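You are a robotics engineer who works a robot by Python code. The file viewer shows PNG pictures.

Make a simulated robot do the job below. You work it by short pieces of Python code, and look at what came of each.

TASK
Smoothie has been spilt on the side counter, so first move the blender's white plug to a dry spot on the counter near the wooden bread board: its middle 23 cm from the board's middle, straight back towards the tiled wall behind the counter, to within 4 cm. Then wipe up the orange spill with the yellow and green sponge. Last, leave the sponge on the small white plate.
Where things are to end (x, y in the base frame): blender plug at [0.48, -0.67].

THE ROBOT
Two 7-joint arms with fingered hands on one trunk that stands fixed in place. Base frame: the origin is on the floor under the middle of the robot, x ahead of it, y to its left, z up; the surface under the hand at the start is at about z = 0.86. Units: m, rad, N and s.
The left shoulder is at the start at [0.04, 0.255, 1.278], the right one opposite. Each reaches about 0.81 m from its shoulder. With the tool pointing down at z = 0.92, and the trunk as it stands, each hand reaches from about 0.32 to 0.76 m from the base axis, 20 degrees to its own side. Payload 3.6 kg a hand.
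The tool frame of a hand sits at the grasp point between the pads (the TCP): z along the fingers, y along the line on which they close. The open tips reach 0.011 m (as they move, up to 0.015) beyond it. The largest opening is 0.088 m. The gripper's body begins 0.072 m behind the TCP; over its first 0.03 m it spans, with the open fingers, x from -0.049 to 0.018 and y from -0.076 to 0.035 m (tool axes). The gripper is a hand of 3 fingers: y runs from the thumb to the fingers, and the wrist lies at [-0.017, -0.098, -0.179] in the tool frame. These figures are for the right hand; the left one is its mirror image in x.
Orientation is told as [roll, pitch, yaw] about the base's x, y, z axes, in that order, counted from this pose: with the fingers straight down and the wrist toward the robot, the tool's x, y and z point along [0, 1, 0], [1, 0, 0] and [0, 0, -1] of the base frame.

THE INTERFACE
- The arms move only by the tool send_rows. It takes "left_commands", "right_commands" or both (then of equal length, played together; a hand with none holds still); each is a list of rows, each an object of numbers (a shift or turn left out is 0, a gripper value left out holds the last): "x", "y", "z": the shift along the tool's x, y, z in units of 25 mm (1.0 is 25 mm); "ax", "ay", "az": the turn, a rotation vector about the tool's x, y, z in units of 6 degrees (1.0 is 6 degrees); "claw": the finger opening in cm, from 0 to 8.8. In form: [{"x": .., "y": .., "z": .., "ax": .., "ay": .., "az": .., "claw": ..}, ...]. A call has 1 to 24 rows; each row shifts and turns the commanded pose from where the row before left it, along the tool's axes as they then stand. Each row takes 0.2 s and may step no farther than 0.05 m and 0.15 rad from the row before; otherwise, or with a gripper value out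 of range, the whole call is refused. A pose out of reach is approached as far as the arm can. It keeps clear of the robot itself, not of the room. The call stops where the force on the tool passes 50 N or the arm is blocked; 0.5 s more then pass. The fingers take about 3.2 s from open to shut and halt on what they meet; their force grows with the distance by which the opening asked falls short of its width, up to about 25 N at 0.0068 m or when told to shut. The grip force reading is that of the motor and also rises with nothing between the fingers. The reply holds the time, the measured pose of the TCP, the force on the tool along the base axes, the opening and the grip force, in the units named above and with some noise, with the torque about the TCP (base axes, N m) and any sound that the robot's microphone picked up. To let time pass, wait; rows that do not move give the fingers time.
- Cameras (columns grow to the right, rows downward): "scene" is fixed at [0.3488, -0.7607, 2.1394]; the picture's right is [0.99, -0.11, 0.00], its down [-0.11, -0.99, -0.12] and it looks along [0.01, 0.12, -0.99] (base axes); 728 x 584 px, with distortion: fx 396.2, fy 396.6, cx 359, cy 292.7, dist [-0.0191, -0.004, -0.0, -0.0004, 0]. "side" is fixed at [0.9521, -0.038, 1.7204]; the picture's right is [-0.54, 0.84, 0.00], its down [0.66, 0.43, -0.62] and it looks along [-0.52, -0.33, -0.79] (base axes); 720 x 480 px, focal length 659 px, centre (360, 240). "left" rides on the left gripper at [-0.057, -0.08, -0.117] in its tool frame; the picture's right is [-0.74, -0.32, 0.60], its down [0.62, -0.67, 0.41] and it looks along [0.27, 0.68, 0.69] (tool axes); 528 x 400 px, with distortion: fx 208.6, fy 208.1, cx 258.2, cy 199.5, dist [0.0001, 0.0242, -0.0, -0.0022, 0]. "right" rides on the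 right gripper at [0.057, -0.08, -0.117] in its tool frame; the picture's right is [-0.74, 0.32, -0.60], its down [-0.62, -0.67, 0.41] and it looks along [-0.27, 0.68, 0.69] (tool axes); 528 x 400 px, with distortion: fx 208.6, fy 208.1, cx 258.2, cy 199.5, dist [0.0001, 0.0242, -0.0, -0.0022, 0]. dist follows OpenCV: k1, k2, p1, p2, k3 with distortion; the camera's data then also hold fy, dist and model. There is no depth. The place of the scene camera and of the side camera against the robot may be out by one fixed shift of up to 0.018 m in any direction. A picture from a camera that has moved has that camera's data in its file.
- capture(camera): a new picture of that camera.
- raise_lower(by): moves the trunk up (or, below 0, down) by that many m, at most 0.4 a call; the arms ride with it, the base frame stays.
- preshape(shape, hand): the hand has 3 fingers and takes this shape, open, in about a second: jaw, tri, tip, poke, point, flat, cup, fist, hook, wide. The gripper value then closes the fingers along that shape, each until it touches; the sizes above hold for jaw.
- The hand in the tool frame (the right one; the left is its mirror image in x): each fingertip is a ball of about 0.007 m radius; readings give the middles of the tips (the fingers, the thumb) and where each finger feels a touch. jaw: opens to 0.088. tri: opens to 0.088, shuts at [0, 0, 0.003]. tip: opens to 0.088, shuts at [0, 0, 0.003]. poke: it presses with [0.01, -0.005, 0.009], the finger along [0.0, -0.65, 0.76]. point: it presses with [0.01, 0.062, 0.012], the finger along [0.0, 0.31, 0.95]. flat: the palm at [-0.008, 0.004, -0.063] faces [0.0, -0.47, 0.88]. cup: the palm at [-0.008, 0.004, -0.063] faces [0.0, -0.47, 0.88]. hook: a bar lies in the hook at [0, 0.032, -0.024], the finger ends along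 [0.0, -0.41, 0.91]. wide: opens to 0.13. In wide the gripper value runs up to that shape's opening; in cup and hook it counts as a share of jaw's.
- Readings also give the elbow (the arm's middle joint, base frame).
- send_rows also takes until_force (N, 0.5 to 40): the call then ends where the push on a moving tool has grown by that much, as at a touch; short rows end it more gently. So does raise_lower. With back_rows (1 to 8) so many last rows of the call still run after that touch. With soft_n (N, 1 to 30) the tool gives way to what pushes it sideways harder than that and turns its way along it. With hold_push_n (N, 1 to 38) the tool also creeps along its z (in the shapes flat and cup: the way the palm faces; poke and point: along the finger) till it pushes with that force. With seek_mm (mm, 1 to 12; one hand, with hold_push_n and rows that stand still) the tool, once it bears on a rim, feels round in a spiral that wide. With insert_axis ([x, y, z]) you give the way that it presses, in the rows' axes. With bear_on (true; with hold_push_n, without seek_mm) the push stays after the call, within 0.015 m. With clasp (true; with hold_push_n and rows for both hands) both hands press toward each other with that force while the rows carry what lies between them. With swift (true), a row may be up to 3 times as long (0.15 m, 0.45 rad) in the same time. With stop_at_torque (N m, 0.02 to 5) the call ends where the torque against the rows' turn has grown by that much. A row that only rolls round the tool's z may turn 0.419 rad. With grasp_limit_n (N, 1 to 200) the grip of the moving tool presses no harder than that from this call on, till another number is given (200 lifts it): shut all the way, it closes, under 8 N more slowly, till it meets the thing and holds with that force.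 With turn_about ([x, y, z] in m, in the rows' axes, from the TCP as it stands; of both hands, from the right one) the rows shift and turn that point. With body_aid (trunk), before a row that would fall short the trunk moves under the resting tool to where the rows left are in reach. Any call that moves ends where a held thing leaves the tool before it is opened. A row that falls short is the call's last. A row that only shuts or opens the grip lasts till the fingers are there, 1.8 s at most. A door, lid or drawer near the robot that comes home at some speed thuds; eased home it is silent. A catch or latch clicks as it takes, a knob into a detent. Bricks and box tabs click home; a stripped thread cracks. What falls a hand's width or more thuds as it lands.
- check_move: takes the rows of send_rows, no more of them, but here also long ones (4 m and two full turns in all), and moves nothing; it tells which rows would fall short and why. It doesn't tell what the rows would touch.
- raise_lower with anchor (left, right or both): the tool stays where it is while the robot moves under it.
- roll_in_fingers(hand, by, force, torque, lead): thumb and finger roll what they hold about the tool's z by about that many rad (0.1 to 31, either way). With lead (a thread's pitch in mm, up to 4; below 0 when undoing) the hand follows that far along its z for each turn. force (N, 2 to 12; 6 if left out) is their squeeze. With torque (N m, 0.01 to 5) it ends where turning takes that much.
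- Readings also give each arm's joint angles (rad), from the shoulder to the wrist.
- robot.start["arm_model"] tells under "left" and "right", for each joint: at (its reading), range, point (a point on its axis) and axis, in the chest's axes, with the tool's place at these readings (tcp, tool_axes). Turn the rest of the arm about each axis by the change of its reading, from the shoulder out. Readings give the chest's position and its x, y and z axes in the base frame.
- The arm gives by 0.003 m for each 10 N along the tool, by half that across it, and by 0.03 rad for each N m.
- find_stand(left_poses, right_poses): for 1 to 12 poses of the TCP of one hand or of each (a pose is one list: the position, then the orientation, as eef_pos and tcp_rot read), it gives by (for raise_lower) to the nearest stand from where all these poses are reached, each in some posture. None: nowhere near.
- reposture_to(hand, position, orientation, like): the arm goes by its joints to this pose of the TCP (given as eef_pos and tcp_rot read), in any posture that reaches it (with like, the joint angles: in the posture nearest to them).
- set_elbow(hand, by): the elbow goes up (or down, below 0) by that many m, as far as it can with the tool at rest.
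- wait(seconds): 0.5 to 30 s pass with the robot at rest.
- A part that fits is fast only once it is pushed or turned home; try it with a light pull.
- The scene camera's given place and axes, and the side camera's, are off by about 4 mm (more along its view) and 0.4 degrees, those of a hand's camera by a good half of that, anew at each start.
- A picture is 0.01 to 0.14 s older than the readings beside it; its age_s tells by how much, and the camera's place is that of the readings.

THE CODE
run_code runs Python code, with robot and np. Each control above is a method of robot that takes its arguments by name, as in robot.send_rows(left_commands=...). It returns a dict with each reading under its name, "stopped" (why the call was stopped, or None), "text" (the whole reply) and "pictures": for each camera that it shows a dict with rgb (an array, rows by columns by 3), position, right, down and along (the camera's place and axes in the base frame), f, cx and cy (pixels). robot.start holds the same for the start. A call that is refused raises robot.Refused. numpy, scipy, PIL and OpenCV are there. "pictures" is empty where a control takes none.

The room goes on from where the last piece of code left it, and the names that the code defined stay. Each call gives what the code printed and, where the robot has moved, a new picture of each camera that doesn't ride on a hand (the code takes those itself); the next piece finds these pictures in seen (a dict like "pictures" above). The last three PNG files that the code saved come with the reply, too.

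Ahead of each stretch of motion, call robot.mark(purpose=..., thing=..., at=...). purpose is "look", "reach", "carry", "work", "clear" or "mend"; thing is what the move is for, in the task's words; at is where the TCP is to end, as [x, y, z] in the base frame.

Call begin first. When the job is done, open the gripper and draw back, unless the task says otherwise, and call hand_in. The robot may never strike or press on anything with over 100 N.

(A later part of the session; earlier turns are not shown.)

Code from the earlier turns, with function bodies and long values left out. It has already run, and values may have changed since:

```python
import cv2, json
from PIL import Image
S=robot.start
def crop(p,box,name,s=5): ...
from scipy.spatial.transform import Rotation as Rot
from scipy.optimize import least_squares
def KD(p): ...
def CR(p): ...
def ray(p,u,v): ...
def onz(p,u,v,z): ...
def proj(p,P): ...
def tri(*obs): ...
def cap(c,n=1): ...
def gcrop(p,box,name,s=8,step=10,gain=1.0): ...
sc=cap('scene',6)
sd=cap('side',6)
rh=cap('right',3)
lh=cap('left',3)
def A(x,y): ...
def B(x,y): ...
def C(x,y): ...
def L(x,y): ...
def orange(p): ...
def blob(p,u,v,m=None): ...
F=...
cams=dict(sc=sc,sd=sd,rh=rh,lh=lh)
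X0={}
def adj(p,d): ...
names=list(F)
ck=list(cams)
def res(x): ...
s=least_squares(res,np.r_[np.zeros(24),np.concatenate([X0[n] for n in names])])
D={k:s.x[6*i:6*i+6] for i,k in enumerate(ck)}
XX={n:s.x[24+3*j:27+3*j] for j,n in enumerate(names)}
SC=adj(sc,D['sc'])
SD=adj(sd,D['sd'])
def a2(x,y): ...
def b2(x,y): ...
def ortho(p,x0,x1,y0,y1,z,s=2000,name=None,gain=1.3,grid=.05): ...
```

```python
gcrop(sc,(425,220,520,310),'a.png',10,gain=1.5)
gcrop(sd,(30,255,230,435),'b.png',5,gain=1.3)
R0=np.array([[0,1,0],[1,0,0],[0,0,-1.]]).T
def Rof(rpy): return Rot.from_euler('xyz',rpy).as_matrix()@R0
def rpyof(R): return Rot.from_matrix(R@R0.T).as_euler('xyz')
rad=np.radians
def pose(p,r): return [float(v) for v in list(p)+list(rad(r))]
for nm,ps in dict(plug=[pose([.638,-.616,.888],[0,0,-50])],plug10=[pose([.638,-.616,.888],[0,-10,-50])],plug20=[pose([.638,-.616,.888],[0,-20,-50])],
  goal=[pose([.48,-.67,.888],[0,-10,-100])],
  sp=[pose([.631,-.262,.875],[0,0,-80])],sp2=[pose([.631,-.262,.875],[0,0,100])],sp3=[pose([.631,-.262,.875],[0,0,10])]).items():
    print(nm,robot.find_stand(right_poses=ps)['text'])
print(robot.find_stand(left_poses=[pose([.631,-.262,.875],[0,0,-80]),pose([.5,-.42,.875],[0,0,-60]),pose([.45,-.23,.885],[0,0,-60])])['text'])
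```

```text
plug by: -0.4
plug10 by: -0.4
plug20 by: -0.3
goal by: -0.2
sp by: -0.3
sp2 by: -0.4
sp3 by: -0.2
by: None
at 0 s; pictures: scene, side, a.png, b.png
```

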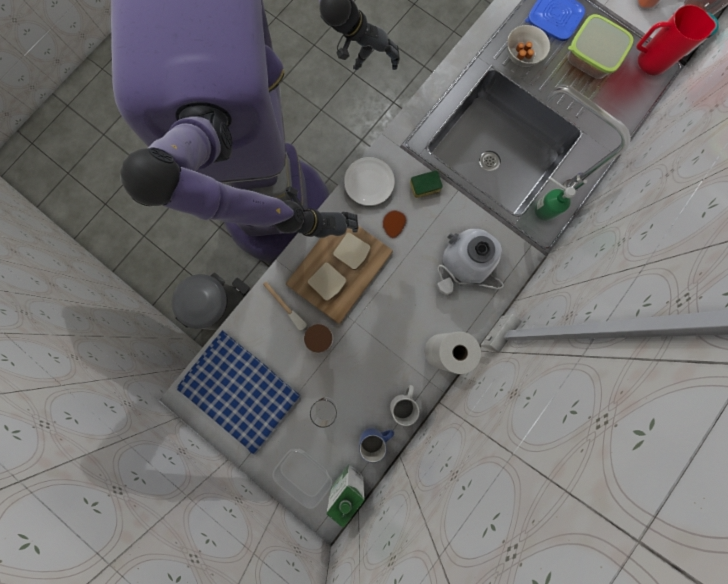

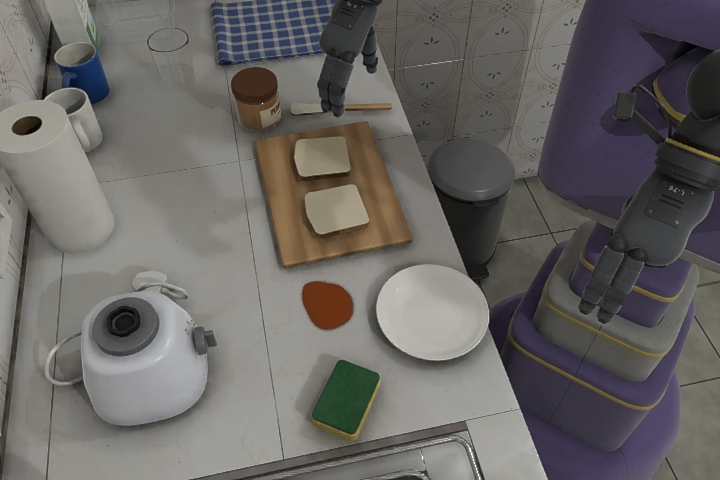

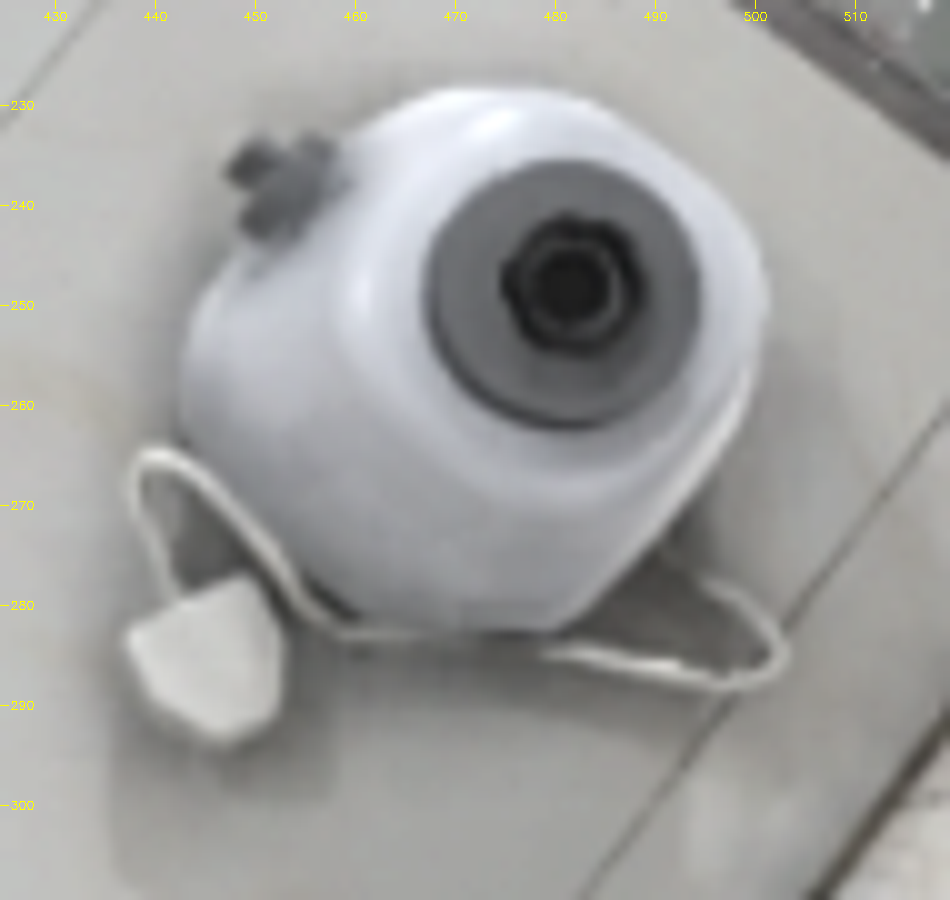

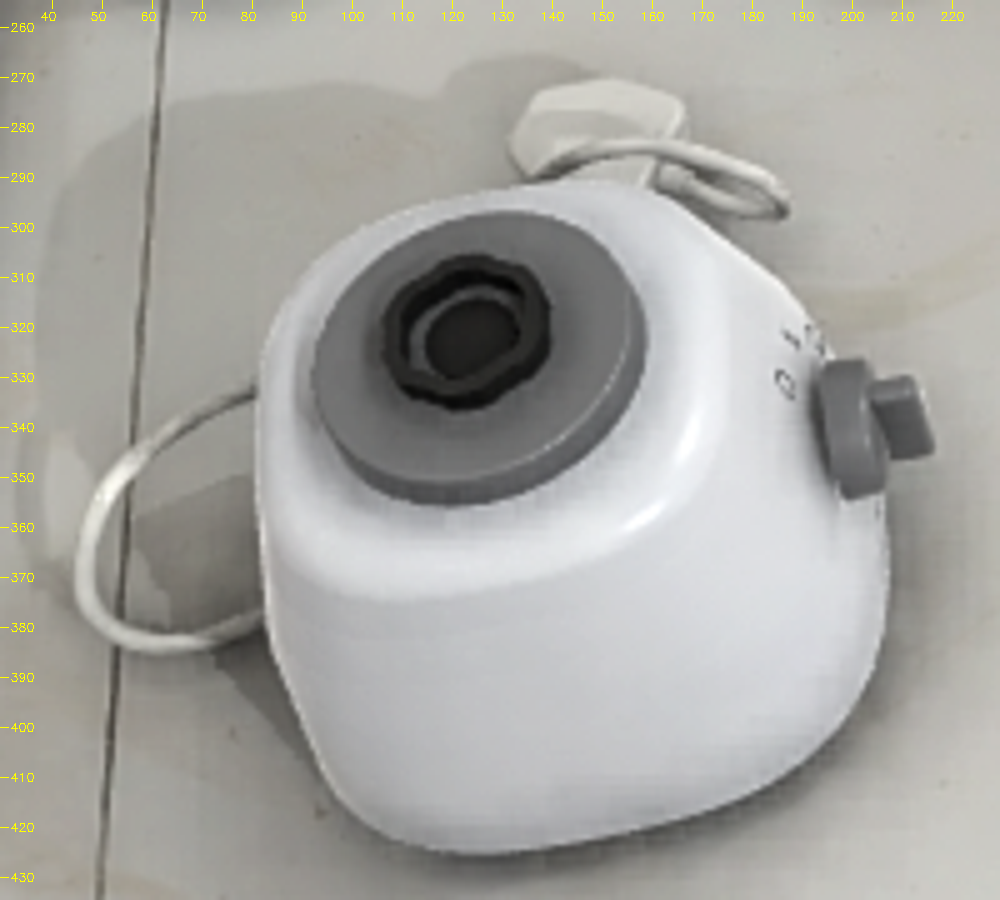

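```python
AM=S['arm_model']['right']
def fk(q,st,am=AM):
    T=np.eye(4);pts=[]
    for i in range(7):
        p=np.array(am['point'][i]);a=np.array(am['axis'][i]);a=a/np.linalg.norm(a)
        pts.append((T@np.r_[p,1])[:3])
        R=Rot.from_rotvec(a*(q[i]-am['at'][i])).as_matrix();M=np.eye(4);M[:3,:3]=R;M[:3,3]=p-R@p;T=T@M
    Cc=np.array(st['chest axes']).T;c=np.array(st['chest position'])
    return c+Cc@(T@np.r_[am['tcp'],1])[:3], Cc@T[:3,:3]@np.array(am['tool_axes']).T, np.array([c+Cc@p for p in pts])
p,R,pts=fk(S['right_joint angles'],S);print(p,rpyof(R));print(pts)
print(np.linalg.norm(np.diff(pts,axis=0),axis=1))
def fs(p,r):
    return robot.find_stand(right_poses=[pose(p,r)])['text'][4:]
for yaw in (-30,-50,-69):
  for roll in (0,10,-10):
    print(yaw,roll,[(pt,fs([.638,-.616,.888],[roll,pt,yaw])) for pt in (0,-10,-15,-20,-25,-30,-40)])
for yaw in (-80,):
  for roll in (0,10,20,30,-10,-20):
    print('sp',yaw,roll,[(pt,fs([.631,-.262,.875],[roll,pt,yaw])) for pt in (0,-10,-20)])
```

```text
[ 0.3145 -0.4523  1.1217] [ 0.0007 -0.0002  0.0011]
[[ 0.0392 -0.1849  1.2776]
 [ 0.0392 -0.2529  1.2776]
 [ 0.0295 -0.3074  1.3531]
 [ 0.0288 -0.4512  1.5201]
 [ 0.0983 -0.4731  1.4565]
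 [ 0.2167 -0.4692  1.3005]
 [ 0.2498 -0.4692  1.2566]]
[0.068  0.0936 0.2204 0.0968 0.1958 0.055 ]
-30 0 [(0, '-0.4'), (-10, '-0.4'), (-15, '-0.3'), (-20, '-0.3'), (-25, '-0.3'), (-30, '-0.2'), (-40, '-0.2')]
-30 10 [(0, '-0.4'), (-10, '-0.4'), (-15, '-0.4'), (-20, '-0.3'), (-25, '-0.3'), (-30, '-0.3'), (-40, '-0.2')]
-30 -10 [(0, '-0.4'), (-10, '-0.4'), (-15, '-0.3'), (-20, '-0.3'), (-25, '-0.3'), (-30, '-0.2'), (-40, '-0.2')]
-50 0 [(0, '-0.4'), (-10, '-0.4'), (-15, '-0.3'), (-20, '-0.3'), (-25, '-0.3'), (-30, '-0.2'), (-40, '-0.2')]
-50 10 [(0, '-0.4'), (-10, '-0.3'), (-15, '-0.3'), (-20, '-0.3'), (-25, '-0.2'), (-30, '-0.2'), (-40, '-0.2')]
-50 -10 [(0, '-0.4'), (-10, '-0.4'), (-15, '-0.4'), (-20, '-0.3'), (-25, '-0.3'), (-30, '-0.3'), (-40, '-0.3')]
-69 0 [(0, '-0.4'), (-10, '-0.4'), (-15, '-0.4'), (-20, '-0.3'), (-25, '-0.3'), (-30, '-0.3'), (-40, '-0.3')]
-69 10 [(0, '-0.4'), (-10, '-0.4'), (-15, '-0.3'), (-20, '-0.3'), (-25, '-0.3'), (-30, '-0.3'), (-40, '-0.3')]
-69 -10 [(0, '-0.4'), (-10, '-0.4'), (-15, '-0.4'), (-20, '-0.4'), (-25, '-0.4'), (-30, '-0.4'), (-40, '-0.3')]
sp -80 0 [(0, '-0.3'), (-10, '-0.3'), (-20, '-0.3')]
sp -80 10 [(0, '-0.2'), (-10, '-0.2'), (-20, '-0.2')]
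sp -80 20 [(0, '-0.2'), (-10, '-0.2'), (-20, '-0.2')]
sp -80 30 [(0, '-0.1'), (-10, '-0.1'), (-20, '-0.2')]
sp -80 -10 [(0, '-0.4'), (-10, '-0.4'), (-20, '-0.4')]
sp -80 -20 [(0, '-0.4'), (-10, '-0.4'), (-20, '-0.4')]
at 0 s; pictures: scene, side
```

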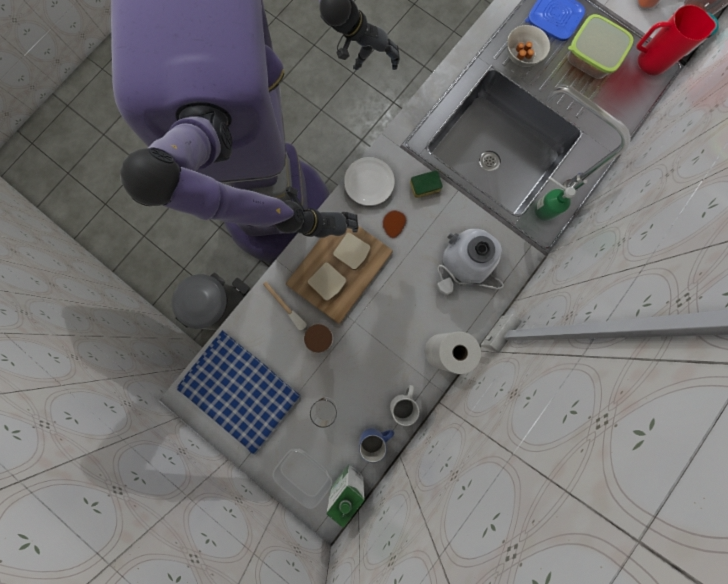

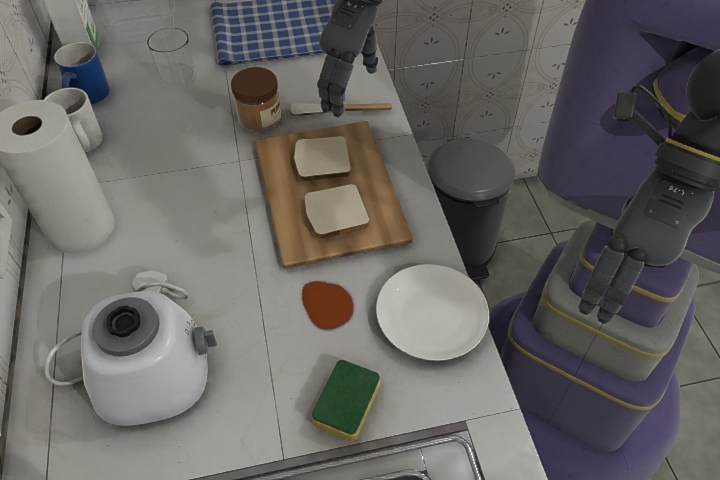

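```python
import time
W=np.array([-0.017,-0.098,-0.179])
t0=time.time();data={}
for az,z in [(0,1.0),(-40,1.0),(-80,1.0),(0,.7),(-40,.75),(0,.85),(-70,.8),(20,.9)]:
    d=np.array([np.cos(rad(az)),np.sin(rad(az)),0]);rp=[0,-20,az];Rr=Rof(rad(rp))
    out=[];last=None
    for s_ in np.arange(.45,.9,.01):
        w=np.array([.04,-.255,z])+d*s_
        b=fs(w-Rr@W,rp)
        if b!=last: out.append((round(float(s_),2),b))
        last=b
        if b=='None' or time.time()-t0>100: break
    print(az,z,out)
print(time.time()-t0)
```

```text
0 1.0 [(0.45, '-0.1'), (0.48, '-0.2'), (0.54, '-0.3'), (0.59, '-0.4'), (0.71, 'None')]
-40 1.0 [(0.45, '-0.1'), (0.48, '-0.2'), (0.53, '-0.3'), (0.56, '-0.4'), (0.67, 'None')]
-80 1.0 [(0.45, '-0.1'), (0.46, '-0.2'), (0.49, '-0.3'), (0.59, 'None')]
0 0.7 [(0.45, '-0.3'), (0.51, '-0.4'), (0.7, 'None')]
-40 0.75 [(0.45, '-0.3'), (0.51, '-0.4'), (0.67, 'None')]
0 0.85 [(0.45, '-0.2'), (0.49, '-0.3'), (0.58, '-0.4'), (0.73, 'None')]
-70 0.8 [(0.45, '-0.3'), (0.48, '-0.4'), (0.61, 'None')]
20 0.9 [(0.45, '-0.2'), (0.5, '-0.4'), (0.55, '-0.3'), (0.58, '-0.4'), (0.72, 'None')]
8.041780233383179
at 0 s; pictures: scene, side
```

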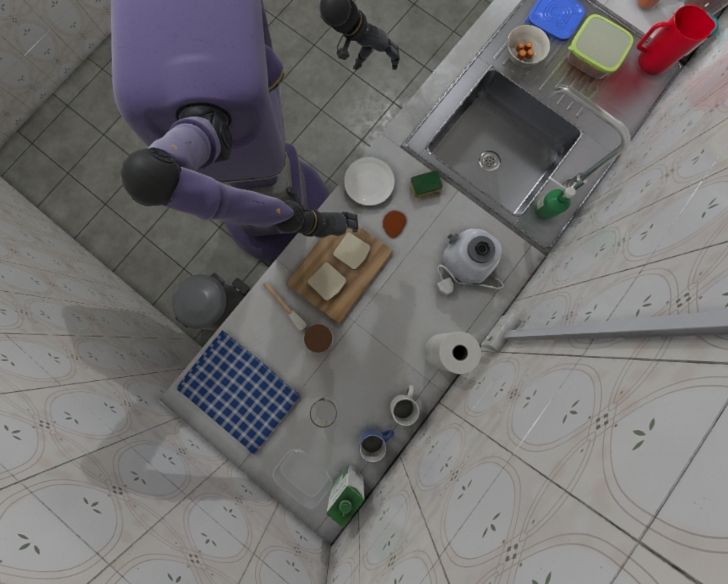

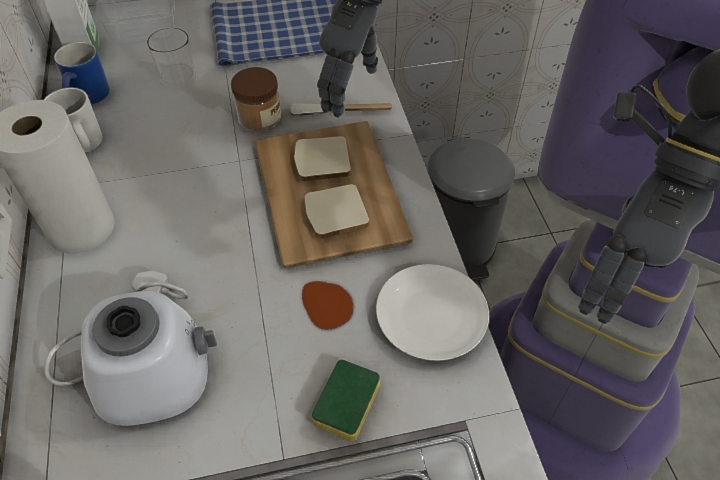

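```python
from scipy.interpolate import PchipInterpolator
st=S
def cur(): return np.array(st['right_eef_pos']),Rof(st['right_tcp_rot'])
def torows(poses,start=None,claws=None):
    p,R=start or cur(); rows=[]
    for i,(q,Q) in enumerate(poses):
        d=R.T@(q-p)/.025; a=Rot.from_matrix(R.T@Q).as_rotvec()/rad(6)
        r=dict(zip(('x','y','z','ax','ay','az'),map(float,np.r_[d,a])))
        if claws is not None and claws[i] is not None: r['claw']=float(claws[i])
        rows.append(r);p,R=q,Q
    return rows
def path(wps,n,start=None,ease=.3):
    p,R=start or cur()
    P=[p]+[np.array(w[0],float) for w in wps]
    V=[np.zeros(3)]+[Rot.from_matrix(Rof(rad(w[1]))@R.T).as_rotvec() for w in wps]
    Y=np.c_[P,V]; dd=np.diff(Y,axis=0)
    s=np.r_[0,np.cumsum(np.maximum(np.linalg.norm(dd[:,:3],axis=1),np.linalg.norm(dd[:,3:],axis=1)*.2))]; s/=s[-1]
    f=PchipInterpolator(s,Y)
    t=(np.arange(n)+.5)/n; v=np.sin(np.minimum(1,np.minimum(t,1-t)/ease)*np.pi/2); u=np.cumsum(v)/v.sum()
    return [(y[:3],Rot.from_rotvec(y[3:]).as_matrix()@R) for y in f(np.clip(u,0,1))]
def show(r,full=False):
    global st; st=r
    if full: print(r['text']); return
    print('stopped',r['stopped'],'t',r['time_s'],'pos',r['right_eef_pos'],'rot',np.degrees(r['right_tcp_rot']).round(1),'F',r['right_ft_force'],'w',r['right_width'],'g',r['right_gripper_force'],'elbow',r['right_elbow'],'q',r['right_joint angles'])
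ps=path([([.618,-.595,1.195],[0,-5,-52])],11)
rows=torows(ps,claws=[7.6]*11)
c=robot.check_move(right_commands=rows);print(c['text'])
```

```text
every row is in reach
right fingertips at the last pose, as now bent (base frame): [[0.655, -0.63, 1.199], [0.639, -0.642, 1.199], [0.585, -0.556, 1.192]]
at 0 s; pictures: scene, side
```

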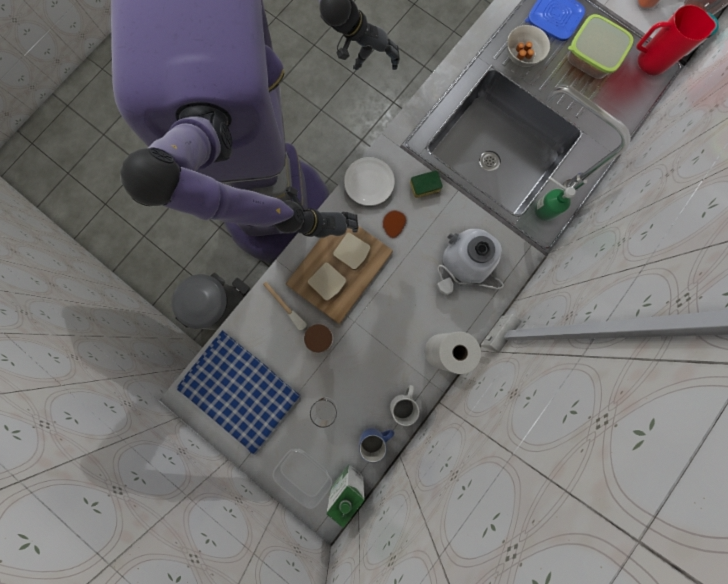

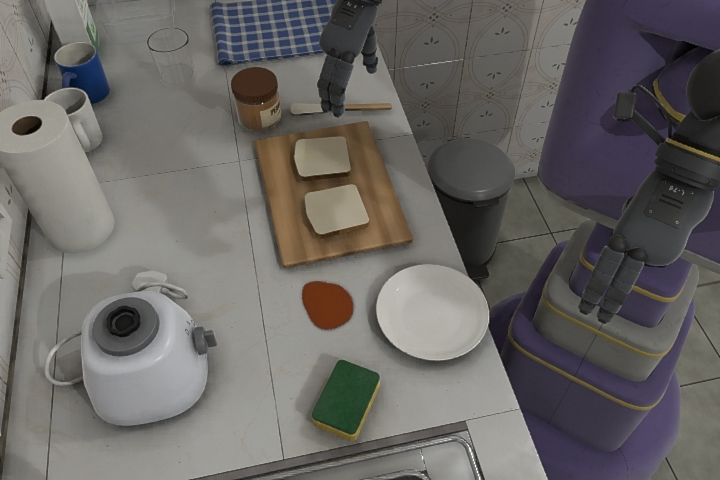

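```python
robot.mark(purpose='reach',thing="blender's white plug",at=[.639,-.615,.89])
show(robot.send_rows(right_commands=rows),True)
r1=cap('right',3); gcrop(r1,(0,0,528,400),'a.png',2,50)
```

```text
time_s: 3.6
left_eef_pos: [0.4764, -0.0304, 1.1702]
left_tcp_rot: [0.002, 0.002, 0.001]
left_ft_force: [0.3, 1.3, -0.3]
left_wrist_torque: [-0.01, 0.01, -0.01]
left_width: 0.0877
left_gripper_force: 0.0
left_shape: jaw
left_fingertips: [[-0.0099, 0.0505, 0.0024], [0.0103, 0.0514, 0.002], [0.0001, -0.0511, 0.0012]]
left_joint angles: [1.321, 0.007, -1.007, 1.731, 0.581, -2.019, 1.185]
left_elbow: [0.3411, 0.2304, 1.202]
right_eef_pos: [0.6157, -0.5955, 1.1995]
right_tcp_rot: [0.001, -0.085, -0.912]
right_ft_force: [-0.1, -0.3, -0.1]
right_wrist_torque: [0.01, -0.01, -0.04]
right_width: 0.0744
right_gripper_force: 0.1
right_shape: jaw
right_fingertips: [[0.0097, 0.0448, 0.0036], [-0.0099, 0.0454, 0.0045], [0.0002, -0.046, 0.0025]]
right_joint angles: [-0.864, 2.428, 0.4, 0.932, 1.761, -0.901, 1.03]
right_elbow: [0.2513, -0.4495, 1.4044]
right joints allow a turn about the tool's z of: [0.524, -1.047]
trunk travel left (down, up): [-0.42, 0.337]
chest position: [0.0251, -0.0008, 1.2773]
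chest axes: [[0.9984, 0.0001, -0.0562], [-0.0001, 1.0, 0.0013], [0.0562, -0.0013, 0.9984]]
at 4 s; pictures: scene, side, a.png
```

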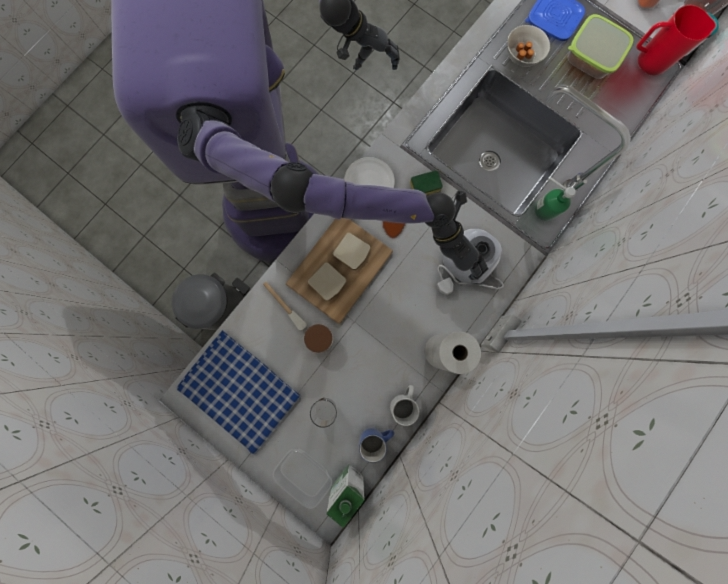

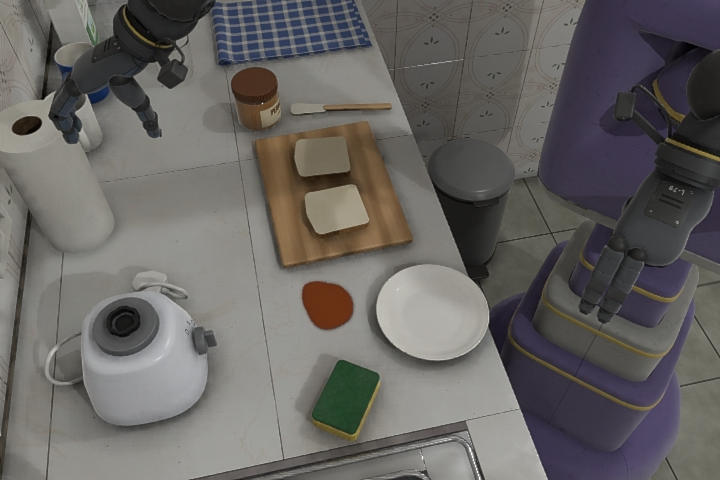

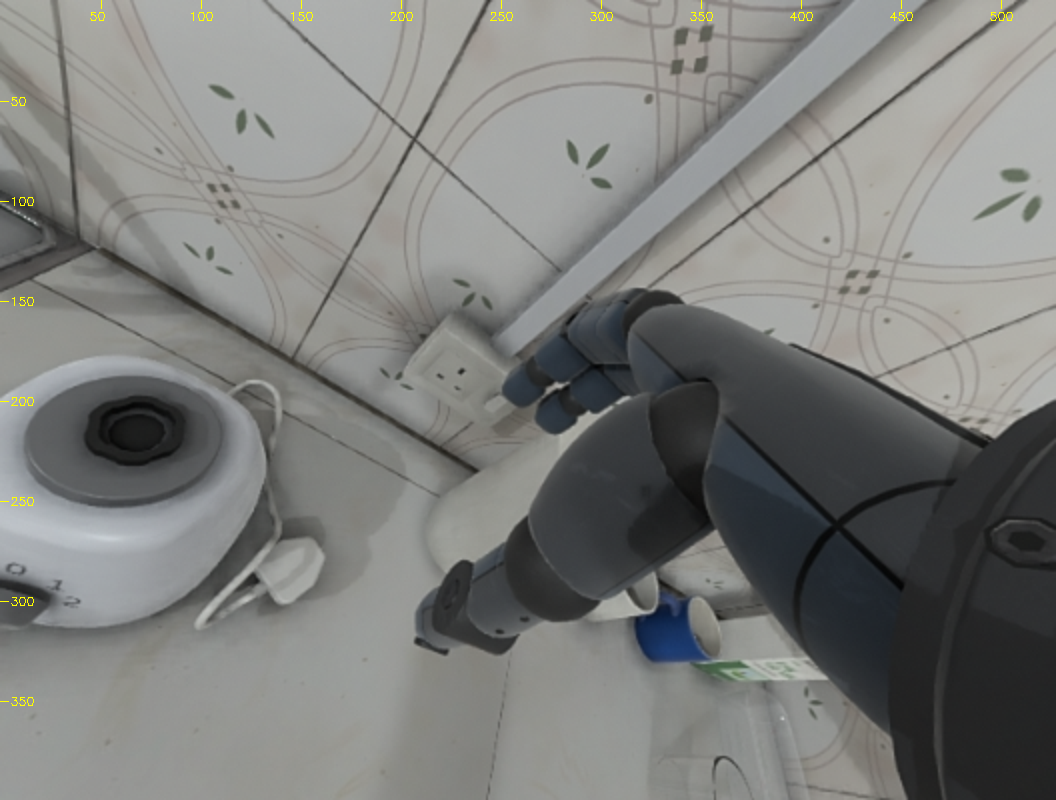

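```python
st1=st
show(robot.raise_lower(by=-0.22),True)
r2=cap('right',4); st2=st; gcrop(r2,(0,0,528,400),'a.png',2,50); gcrop(r2,(110,170,290,340),'b.png',6,10,1.2)
```

```text
time_s: 6.8
left_eef_pos: [0.4745, -0.0303, 0.9511]
left_tcp_rot: [0.002, 0.001, 0.001]
left_ft_force: [0.3, 0.2, 0.3]
left_wrist_torque: [-0.05, -0.01, 0.0]
left_width: 0.0877
left_gripper_force: 0.1
left_shape: jaw
left_fingertips: [[-0.0099, 0.0505, 0.0024], [0.0103, 0.0514, 0.002], [0.0001, -0.0511, 0.0012]]
left_joint angles: [1.686, 0.089, -1.216, 1.95, 0.894, -2.021, 1.559]
left_elbow: [0.4183, 0.2546, 1.0316]
right_eef_pos: [0.6144, -0.5959, 0.9786]
right_tcp_rot: [-0.002, -0.091, -0.912]
right_ft_force: [-0.2, 0.3, -0.4]
right_wrist_torque: [0.0, -0.02, 0.02]
right_width: 0.0744
right_gripper_force: 0.0
right_shape: jaw
right_fingertips: [[0.0097, 0.0448, 0.0036], [-0.0099, 0.0454, 0.0045], [0.0002, -0.046, 0.0025]]
right_joint angles: [-0.426, 2.176, 0.426, 1.354, 1.407, -1.037, 1.223]
right_elbow: [0.2415, -0.5052, 1.1871]
trunk travel left (down, up): [-0.2, 0.557]
chest position: [0.0902, -0.0014, 1.0583]
chest axes: [[0.974, 0.0003, -0.2267], [0.0, 1.0, 0.0013], [0.2267, -0.0013, 0.974]]
at 7 s; pictures: scene, side, a.png, b.png
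```

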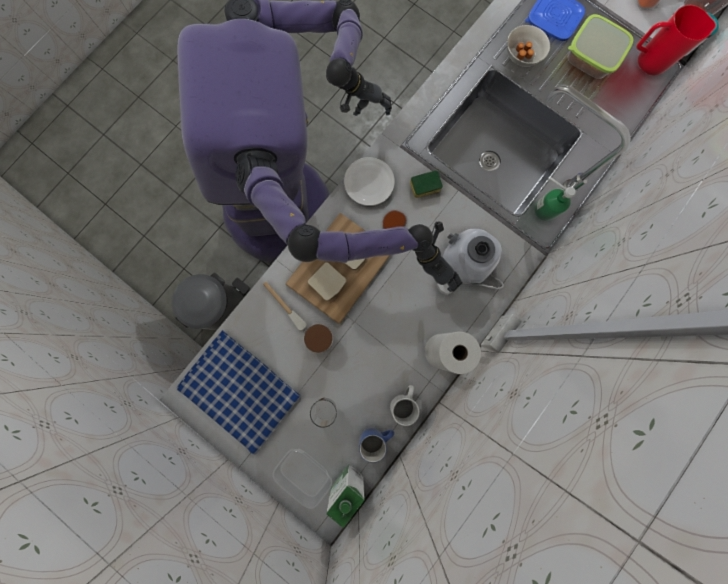

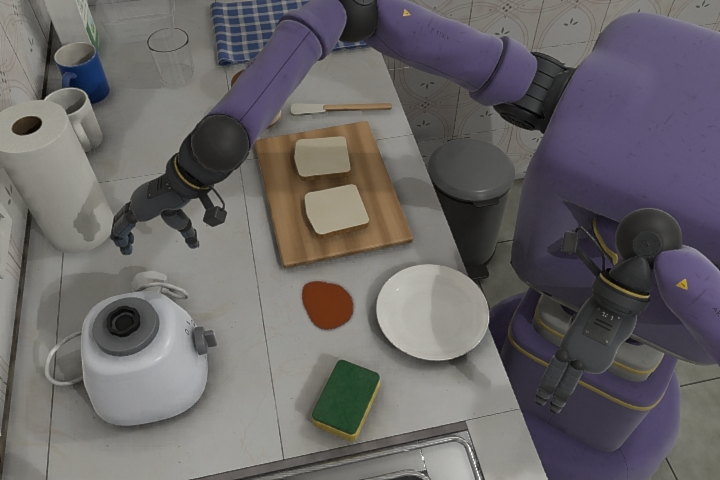

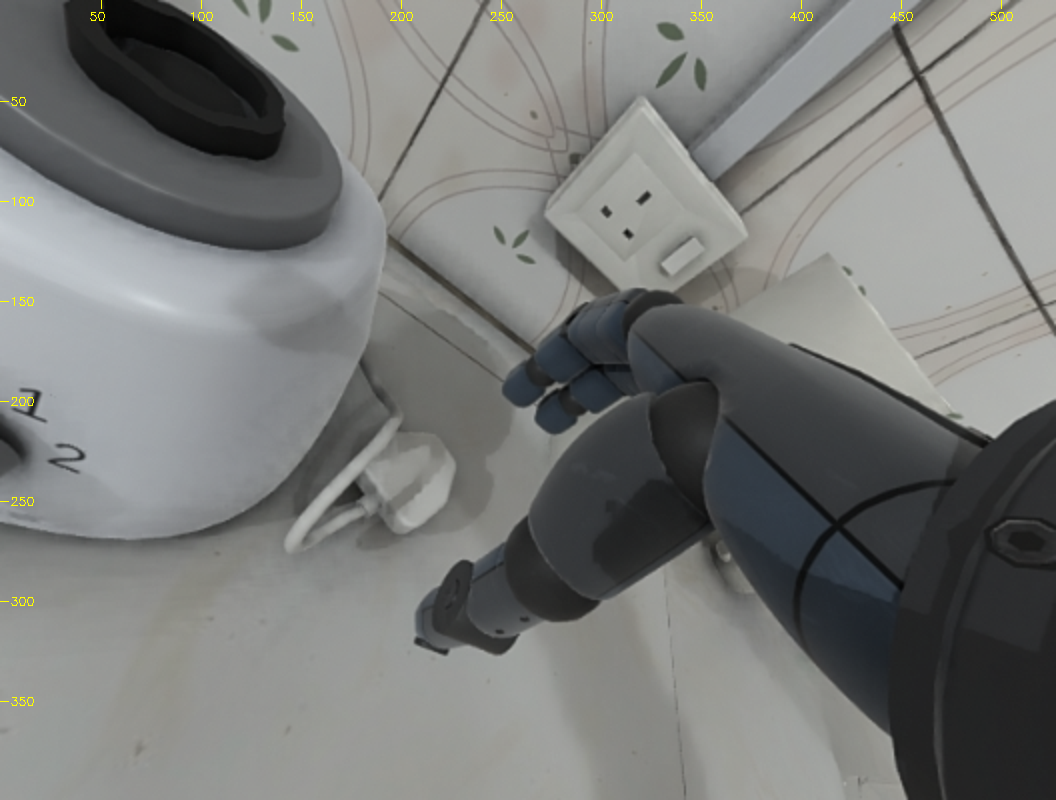

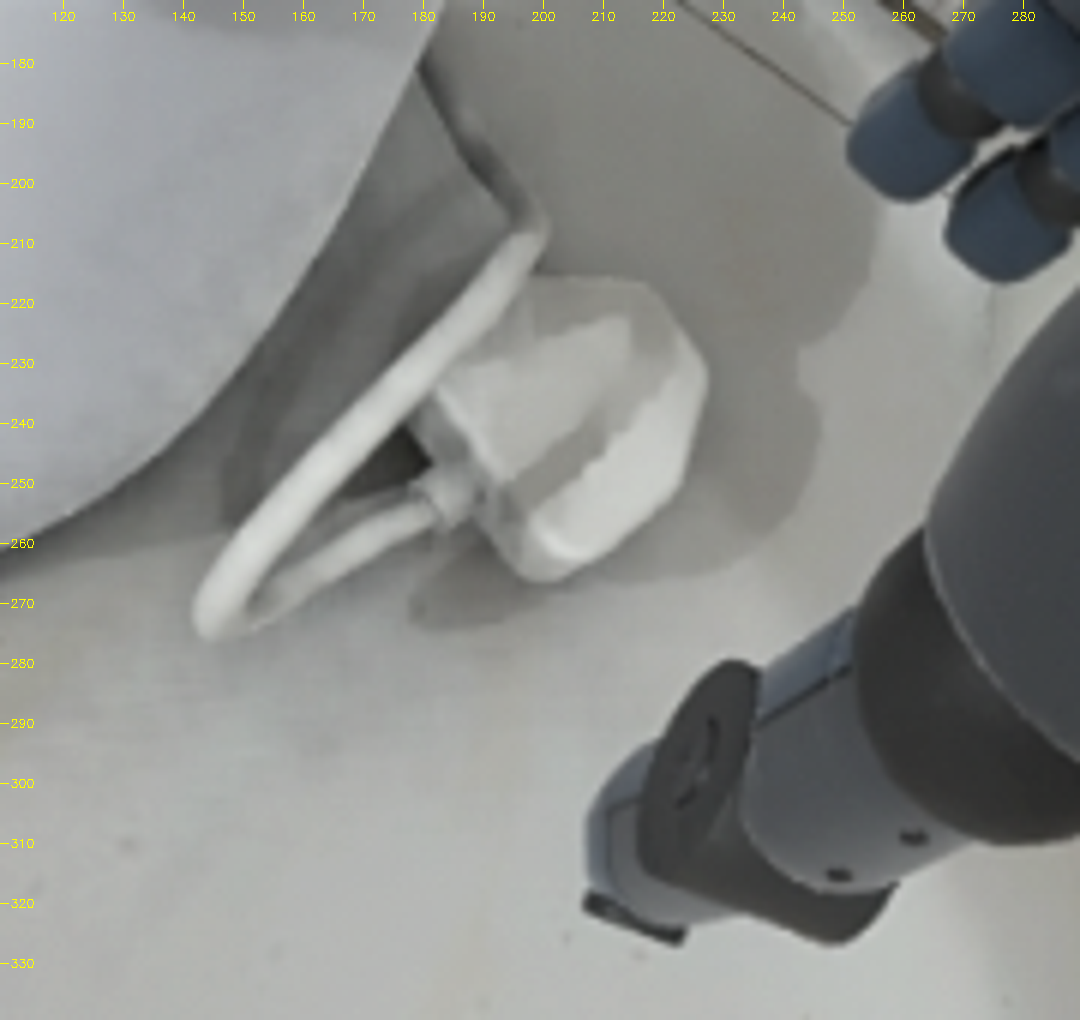

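```python
Rs=Rof(S['right_tcp_rot'])
def hadj(p,s_=None):
    R=Rof((s_ or st)['right_tcp_rot'])@Rs.T
    return adj(p,np.r_[R@D['rh'][:3],R@D['rh'][3:]])
R1=hadj(r1,st1);R2=hadj(r2,st2)
def c2(x,y): return (110+x/6-.5,170+y/6-.5)
for n,a,b,c in [('corner L',(176,465),(556,240),(565,562)),('tip L',(315,618),(205,222),(709,368)),('tip R',(385,580),(143,345),(645,281)),('mid L',(212,555),(385,188),(678,484)),('mid R',(398,480),(185,425),(535,274)),('corner R',(345,380),None,(430,372)),('relief',(240,410),(540,425),(440,495)),('loop',(200,220),(805,495),(210,620))]:
    ob=[(SC,*a2(*a)),(R2,*c2(*c))]+([(SD,*b2(*b))] if b else [])
    print(n,tri(*ob))
ims=[ortho(p,.58,.72,-.68,-.52,.9,3500,gain=1.2,grid=.02) for p in (SC,SD,R1,R2)]
Image.fromarray(np.vstack([np.hstack(ims[:2]),np.hstack(ims[2:])])).save('a.png')
p,R=cur()
print([proj(R2,p+R@np.array(t))[0] for t in st['right_fingertips']],[proj(r2,p+R@np.array(t))[0] for t in st['right_fingertips']])
print([proj(SD,p+R@np.array(t))[0] for t in st['right_fingertips']])
gcrop(cap('side',3),(100,190,230,310),'b.png',7,10,1.4)
```

```text
corner L (array([ 0.6191, -0.6007,  0.8982]), [0.0015, 0.0025, 0.0012])
tip L (array([ 0.643 , -0.6389,  0.9025]), [0.0012, 0.0016, 0.002])
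tip R (array([ 0.661 , -0.632 ,  0.9031]), [0.0017, 0.0026, 0.0022])
mid L (array([ 0.6245, -0.6232,  0.901 ]), [0.0022, 0.0021, 0.0002])
mid R (array([ 0.6669, -0.6115,  0.9069]), [0.0017, 0.0026, 0.0025])
corner R (array([ 0.6569, -0.5871,  0.9034]), [0.0005, 0.0005])
relief (array([ 0.6375, -0.5888,  0.8897]), [0.0016, 0.0021, 0.0007])
loop (array([ 0.6309, -0.547 ,  0.9015]), [0.0009, 0.0015, 0.0008])
[array([261.5454, 195.6105]), array([277.3181, 209.5529]), array([225.2788, 309.9868])] [array([262.4882, 195.0197]), array([278.0914, 208.8442]), array([227.1298, 307.0748])]
[array([124.287 , 249.6746]), array([125.711 , 239.2256]), array([190.154 , 242.8926])]
at 7 s; pictures: a.png, b.png
```

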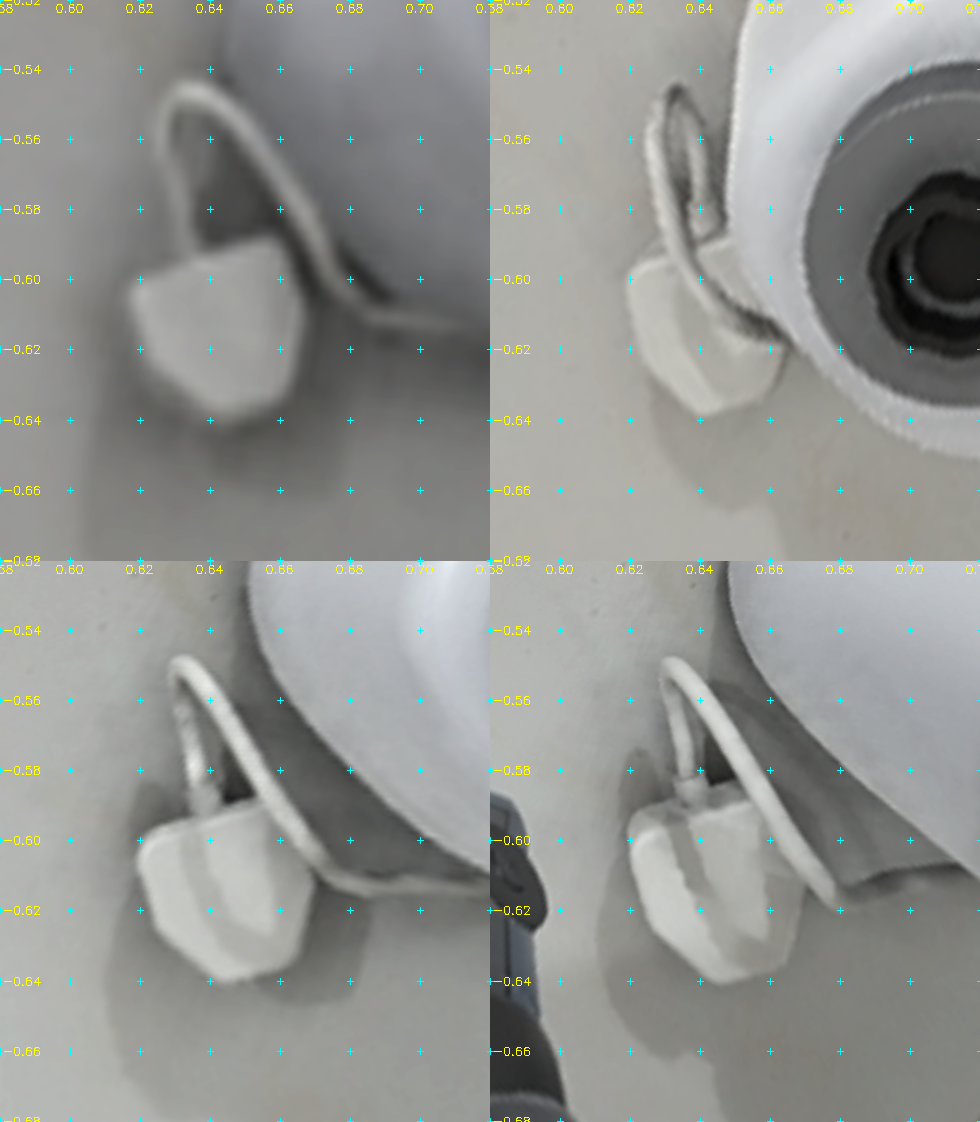

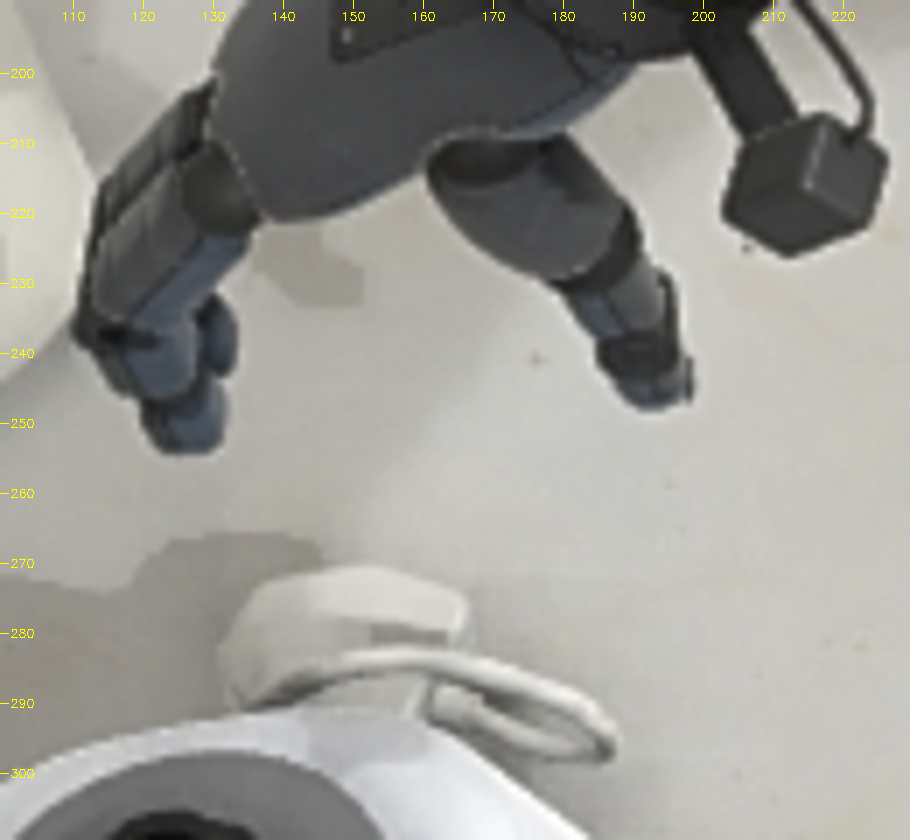

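```python
ps=path([([.639,-.612,.94],[0,-5,-51.5]),([.643,-.614,.892],[0,-5,-51])],8)
rows=torows(ps,claws=[7.0]*8)
c=robot.check_move(right_commands=rows);print(c['text'])
if 'every row is in reach' in c['text']:
    show(robot.send_rows(right_commands=rows))
    r3=hadj(cap('right',3)); gcrop(r3,(130,140,350,340),'b.png',5,10,1.2)
    p,R=cur();print([p+R@np.array(t) for t in st['right_fingertips']])
```

```text
every row is in reach
right fingertips at the last pose, as now bent (base frame): [[0.681, -0.642, 0.891], [0.665, -0.655, 0.891], [0.616, -0.578, 0.885]]
stopped None t 8.7 pos [0.6435, -0.6128, 0.8901] rot [  0.3  -4.8 -50.6] F [0.8, -0.2, 0.4] w 0.0691 g 0.1 elbow [0.2803, -0.4966, 1.1503] q [-0.717, 2.211, 0.461, 1.192, 1.415, -0.813, 1.248]
[array([ 0.6777, -0.6393,  0.8894]), array([ 0.6625, -0.652 ,  0.8899]), array([ 0.6167, -0.5798,  0.8843])]
at 9 s; pictures: scene, side, b.png
```

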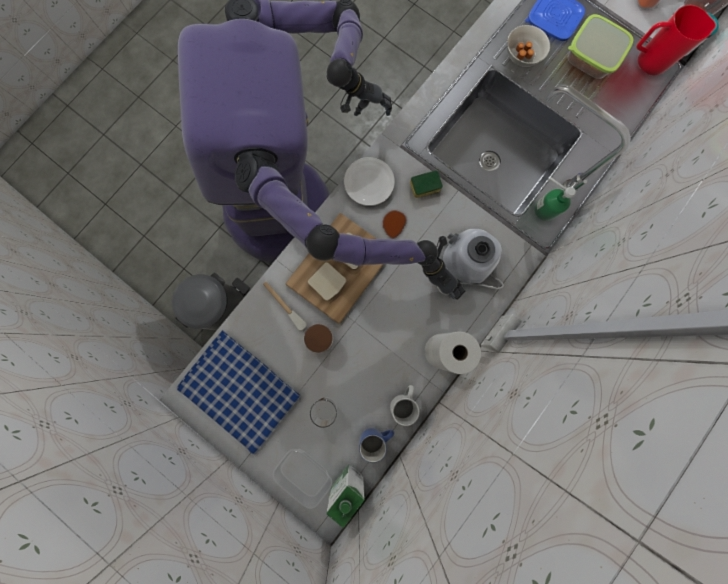

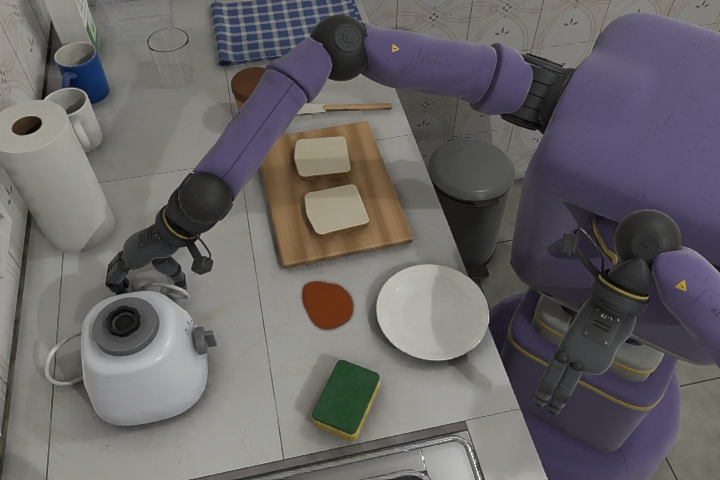

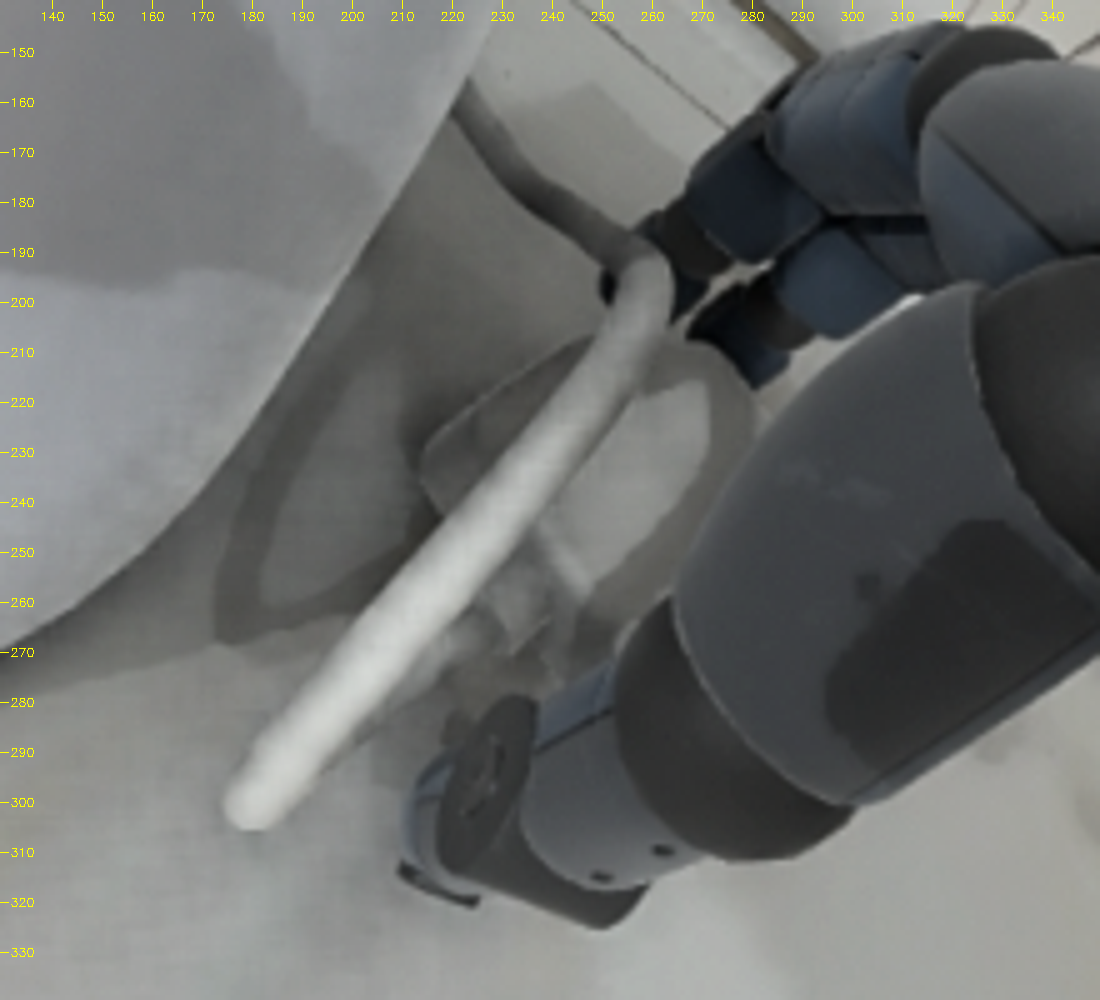

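```python
PL=np.array([[.619,-.601],[.6245,-.623],[.643,-.639],[.661,-.632],[.667,-.6105],[.658,-.587]])
def over(p,box,polys,name,s=5,gain=1.3):
    im=Image.fromarray(np.clip(p['rgb']*gain,0,255).astype(np.uint8)).crop(box); im=np.array(im.resize((im.width*s,im.height*s),Image.BICUBIC))
    for P,col in polys:
        uv=((proj(p,np.array(P,float))-box[:2]+.5)*s).astype(np.int32)
        if len(uv)==1: cv2.circle(im,tuple(map(int,uv[0])),4,col,-1)
        else: cv2.polylines(im,[uv],True,col,1)
    Image.fromarray(im).save(name)
over(r3,(180,170,330,330),[(np.c_[PL,[.9]*6],(255,0,0)),(np.c_[PL,[.881]*6],(0,0,255)),([[.6375,-.589,.89]],(0,255,0)),([p+R@np.array([0,-.03,.003])],(255,255,0))],'a.png',6,1.6)
```

```text
at 9 s; pictures: a.png
```

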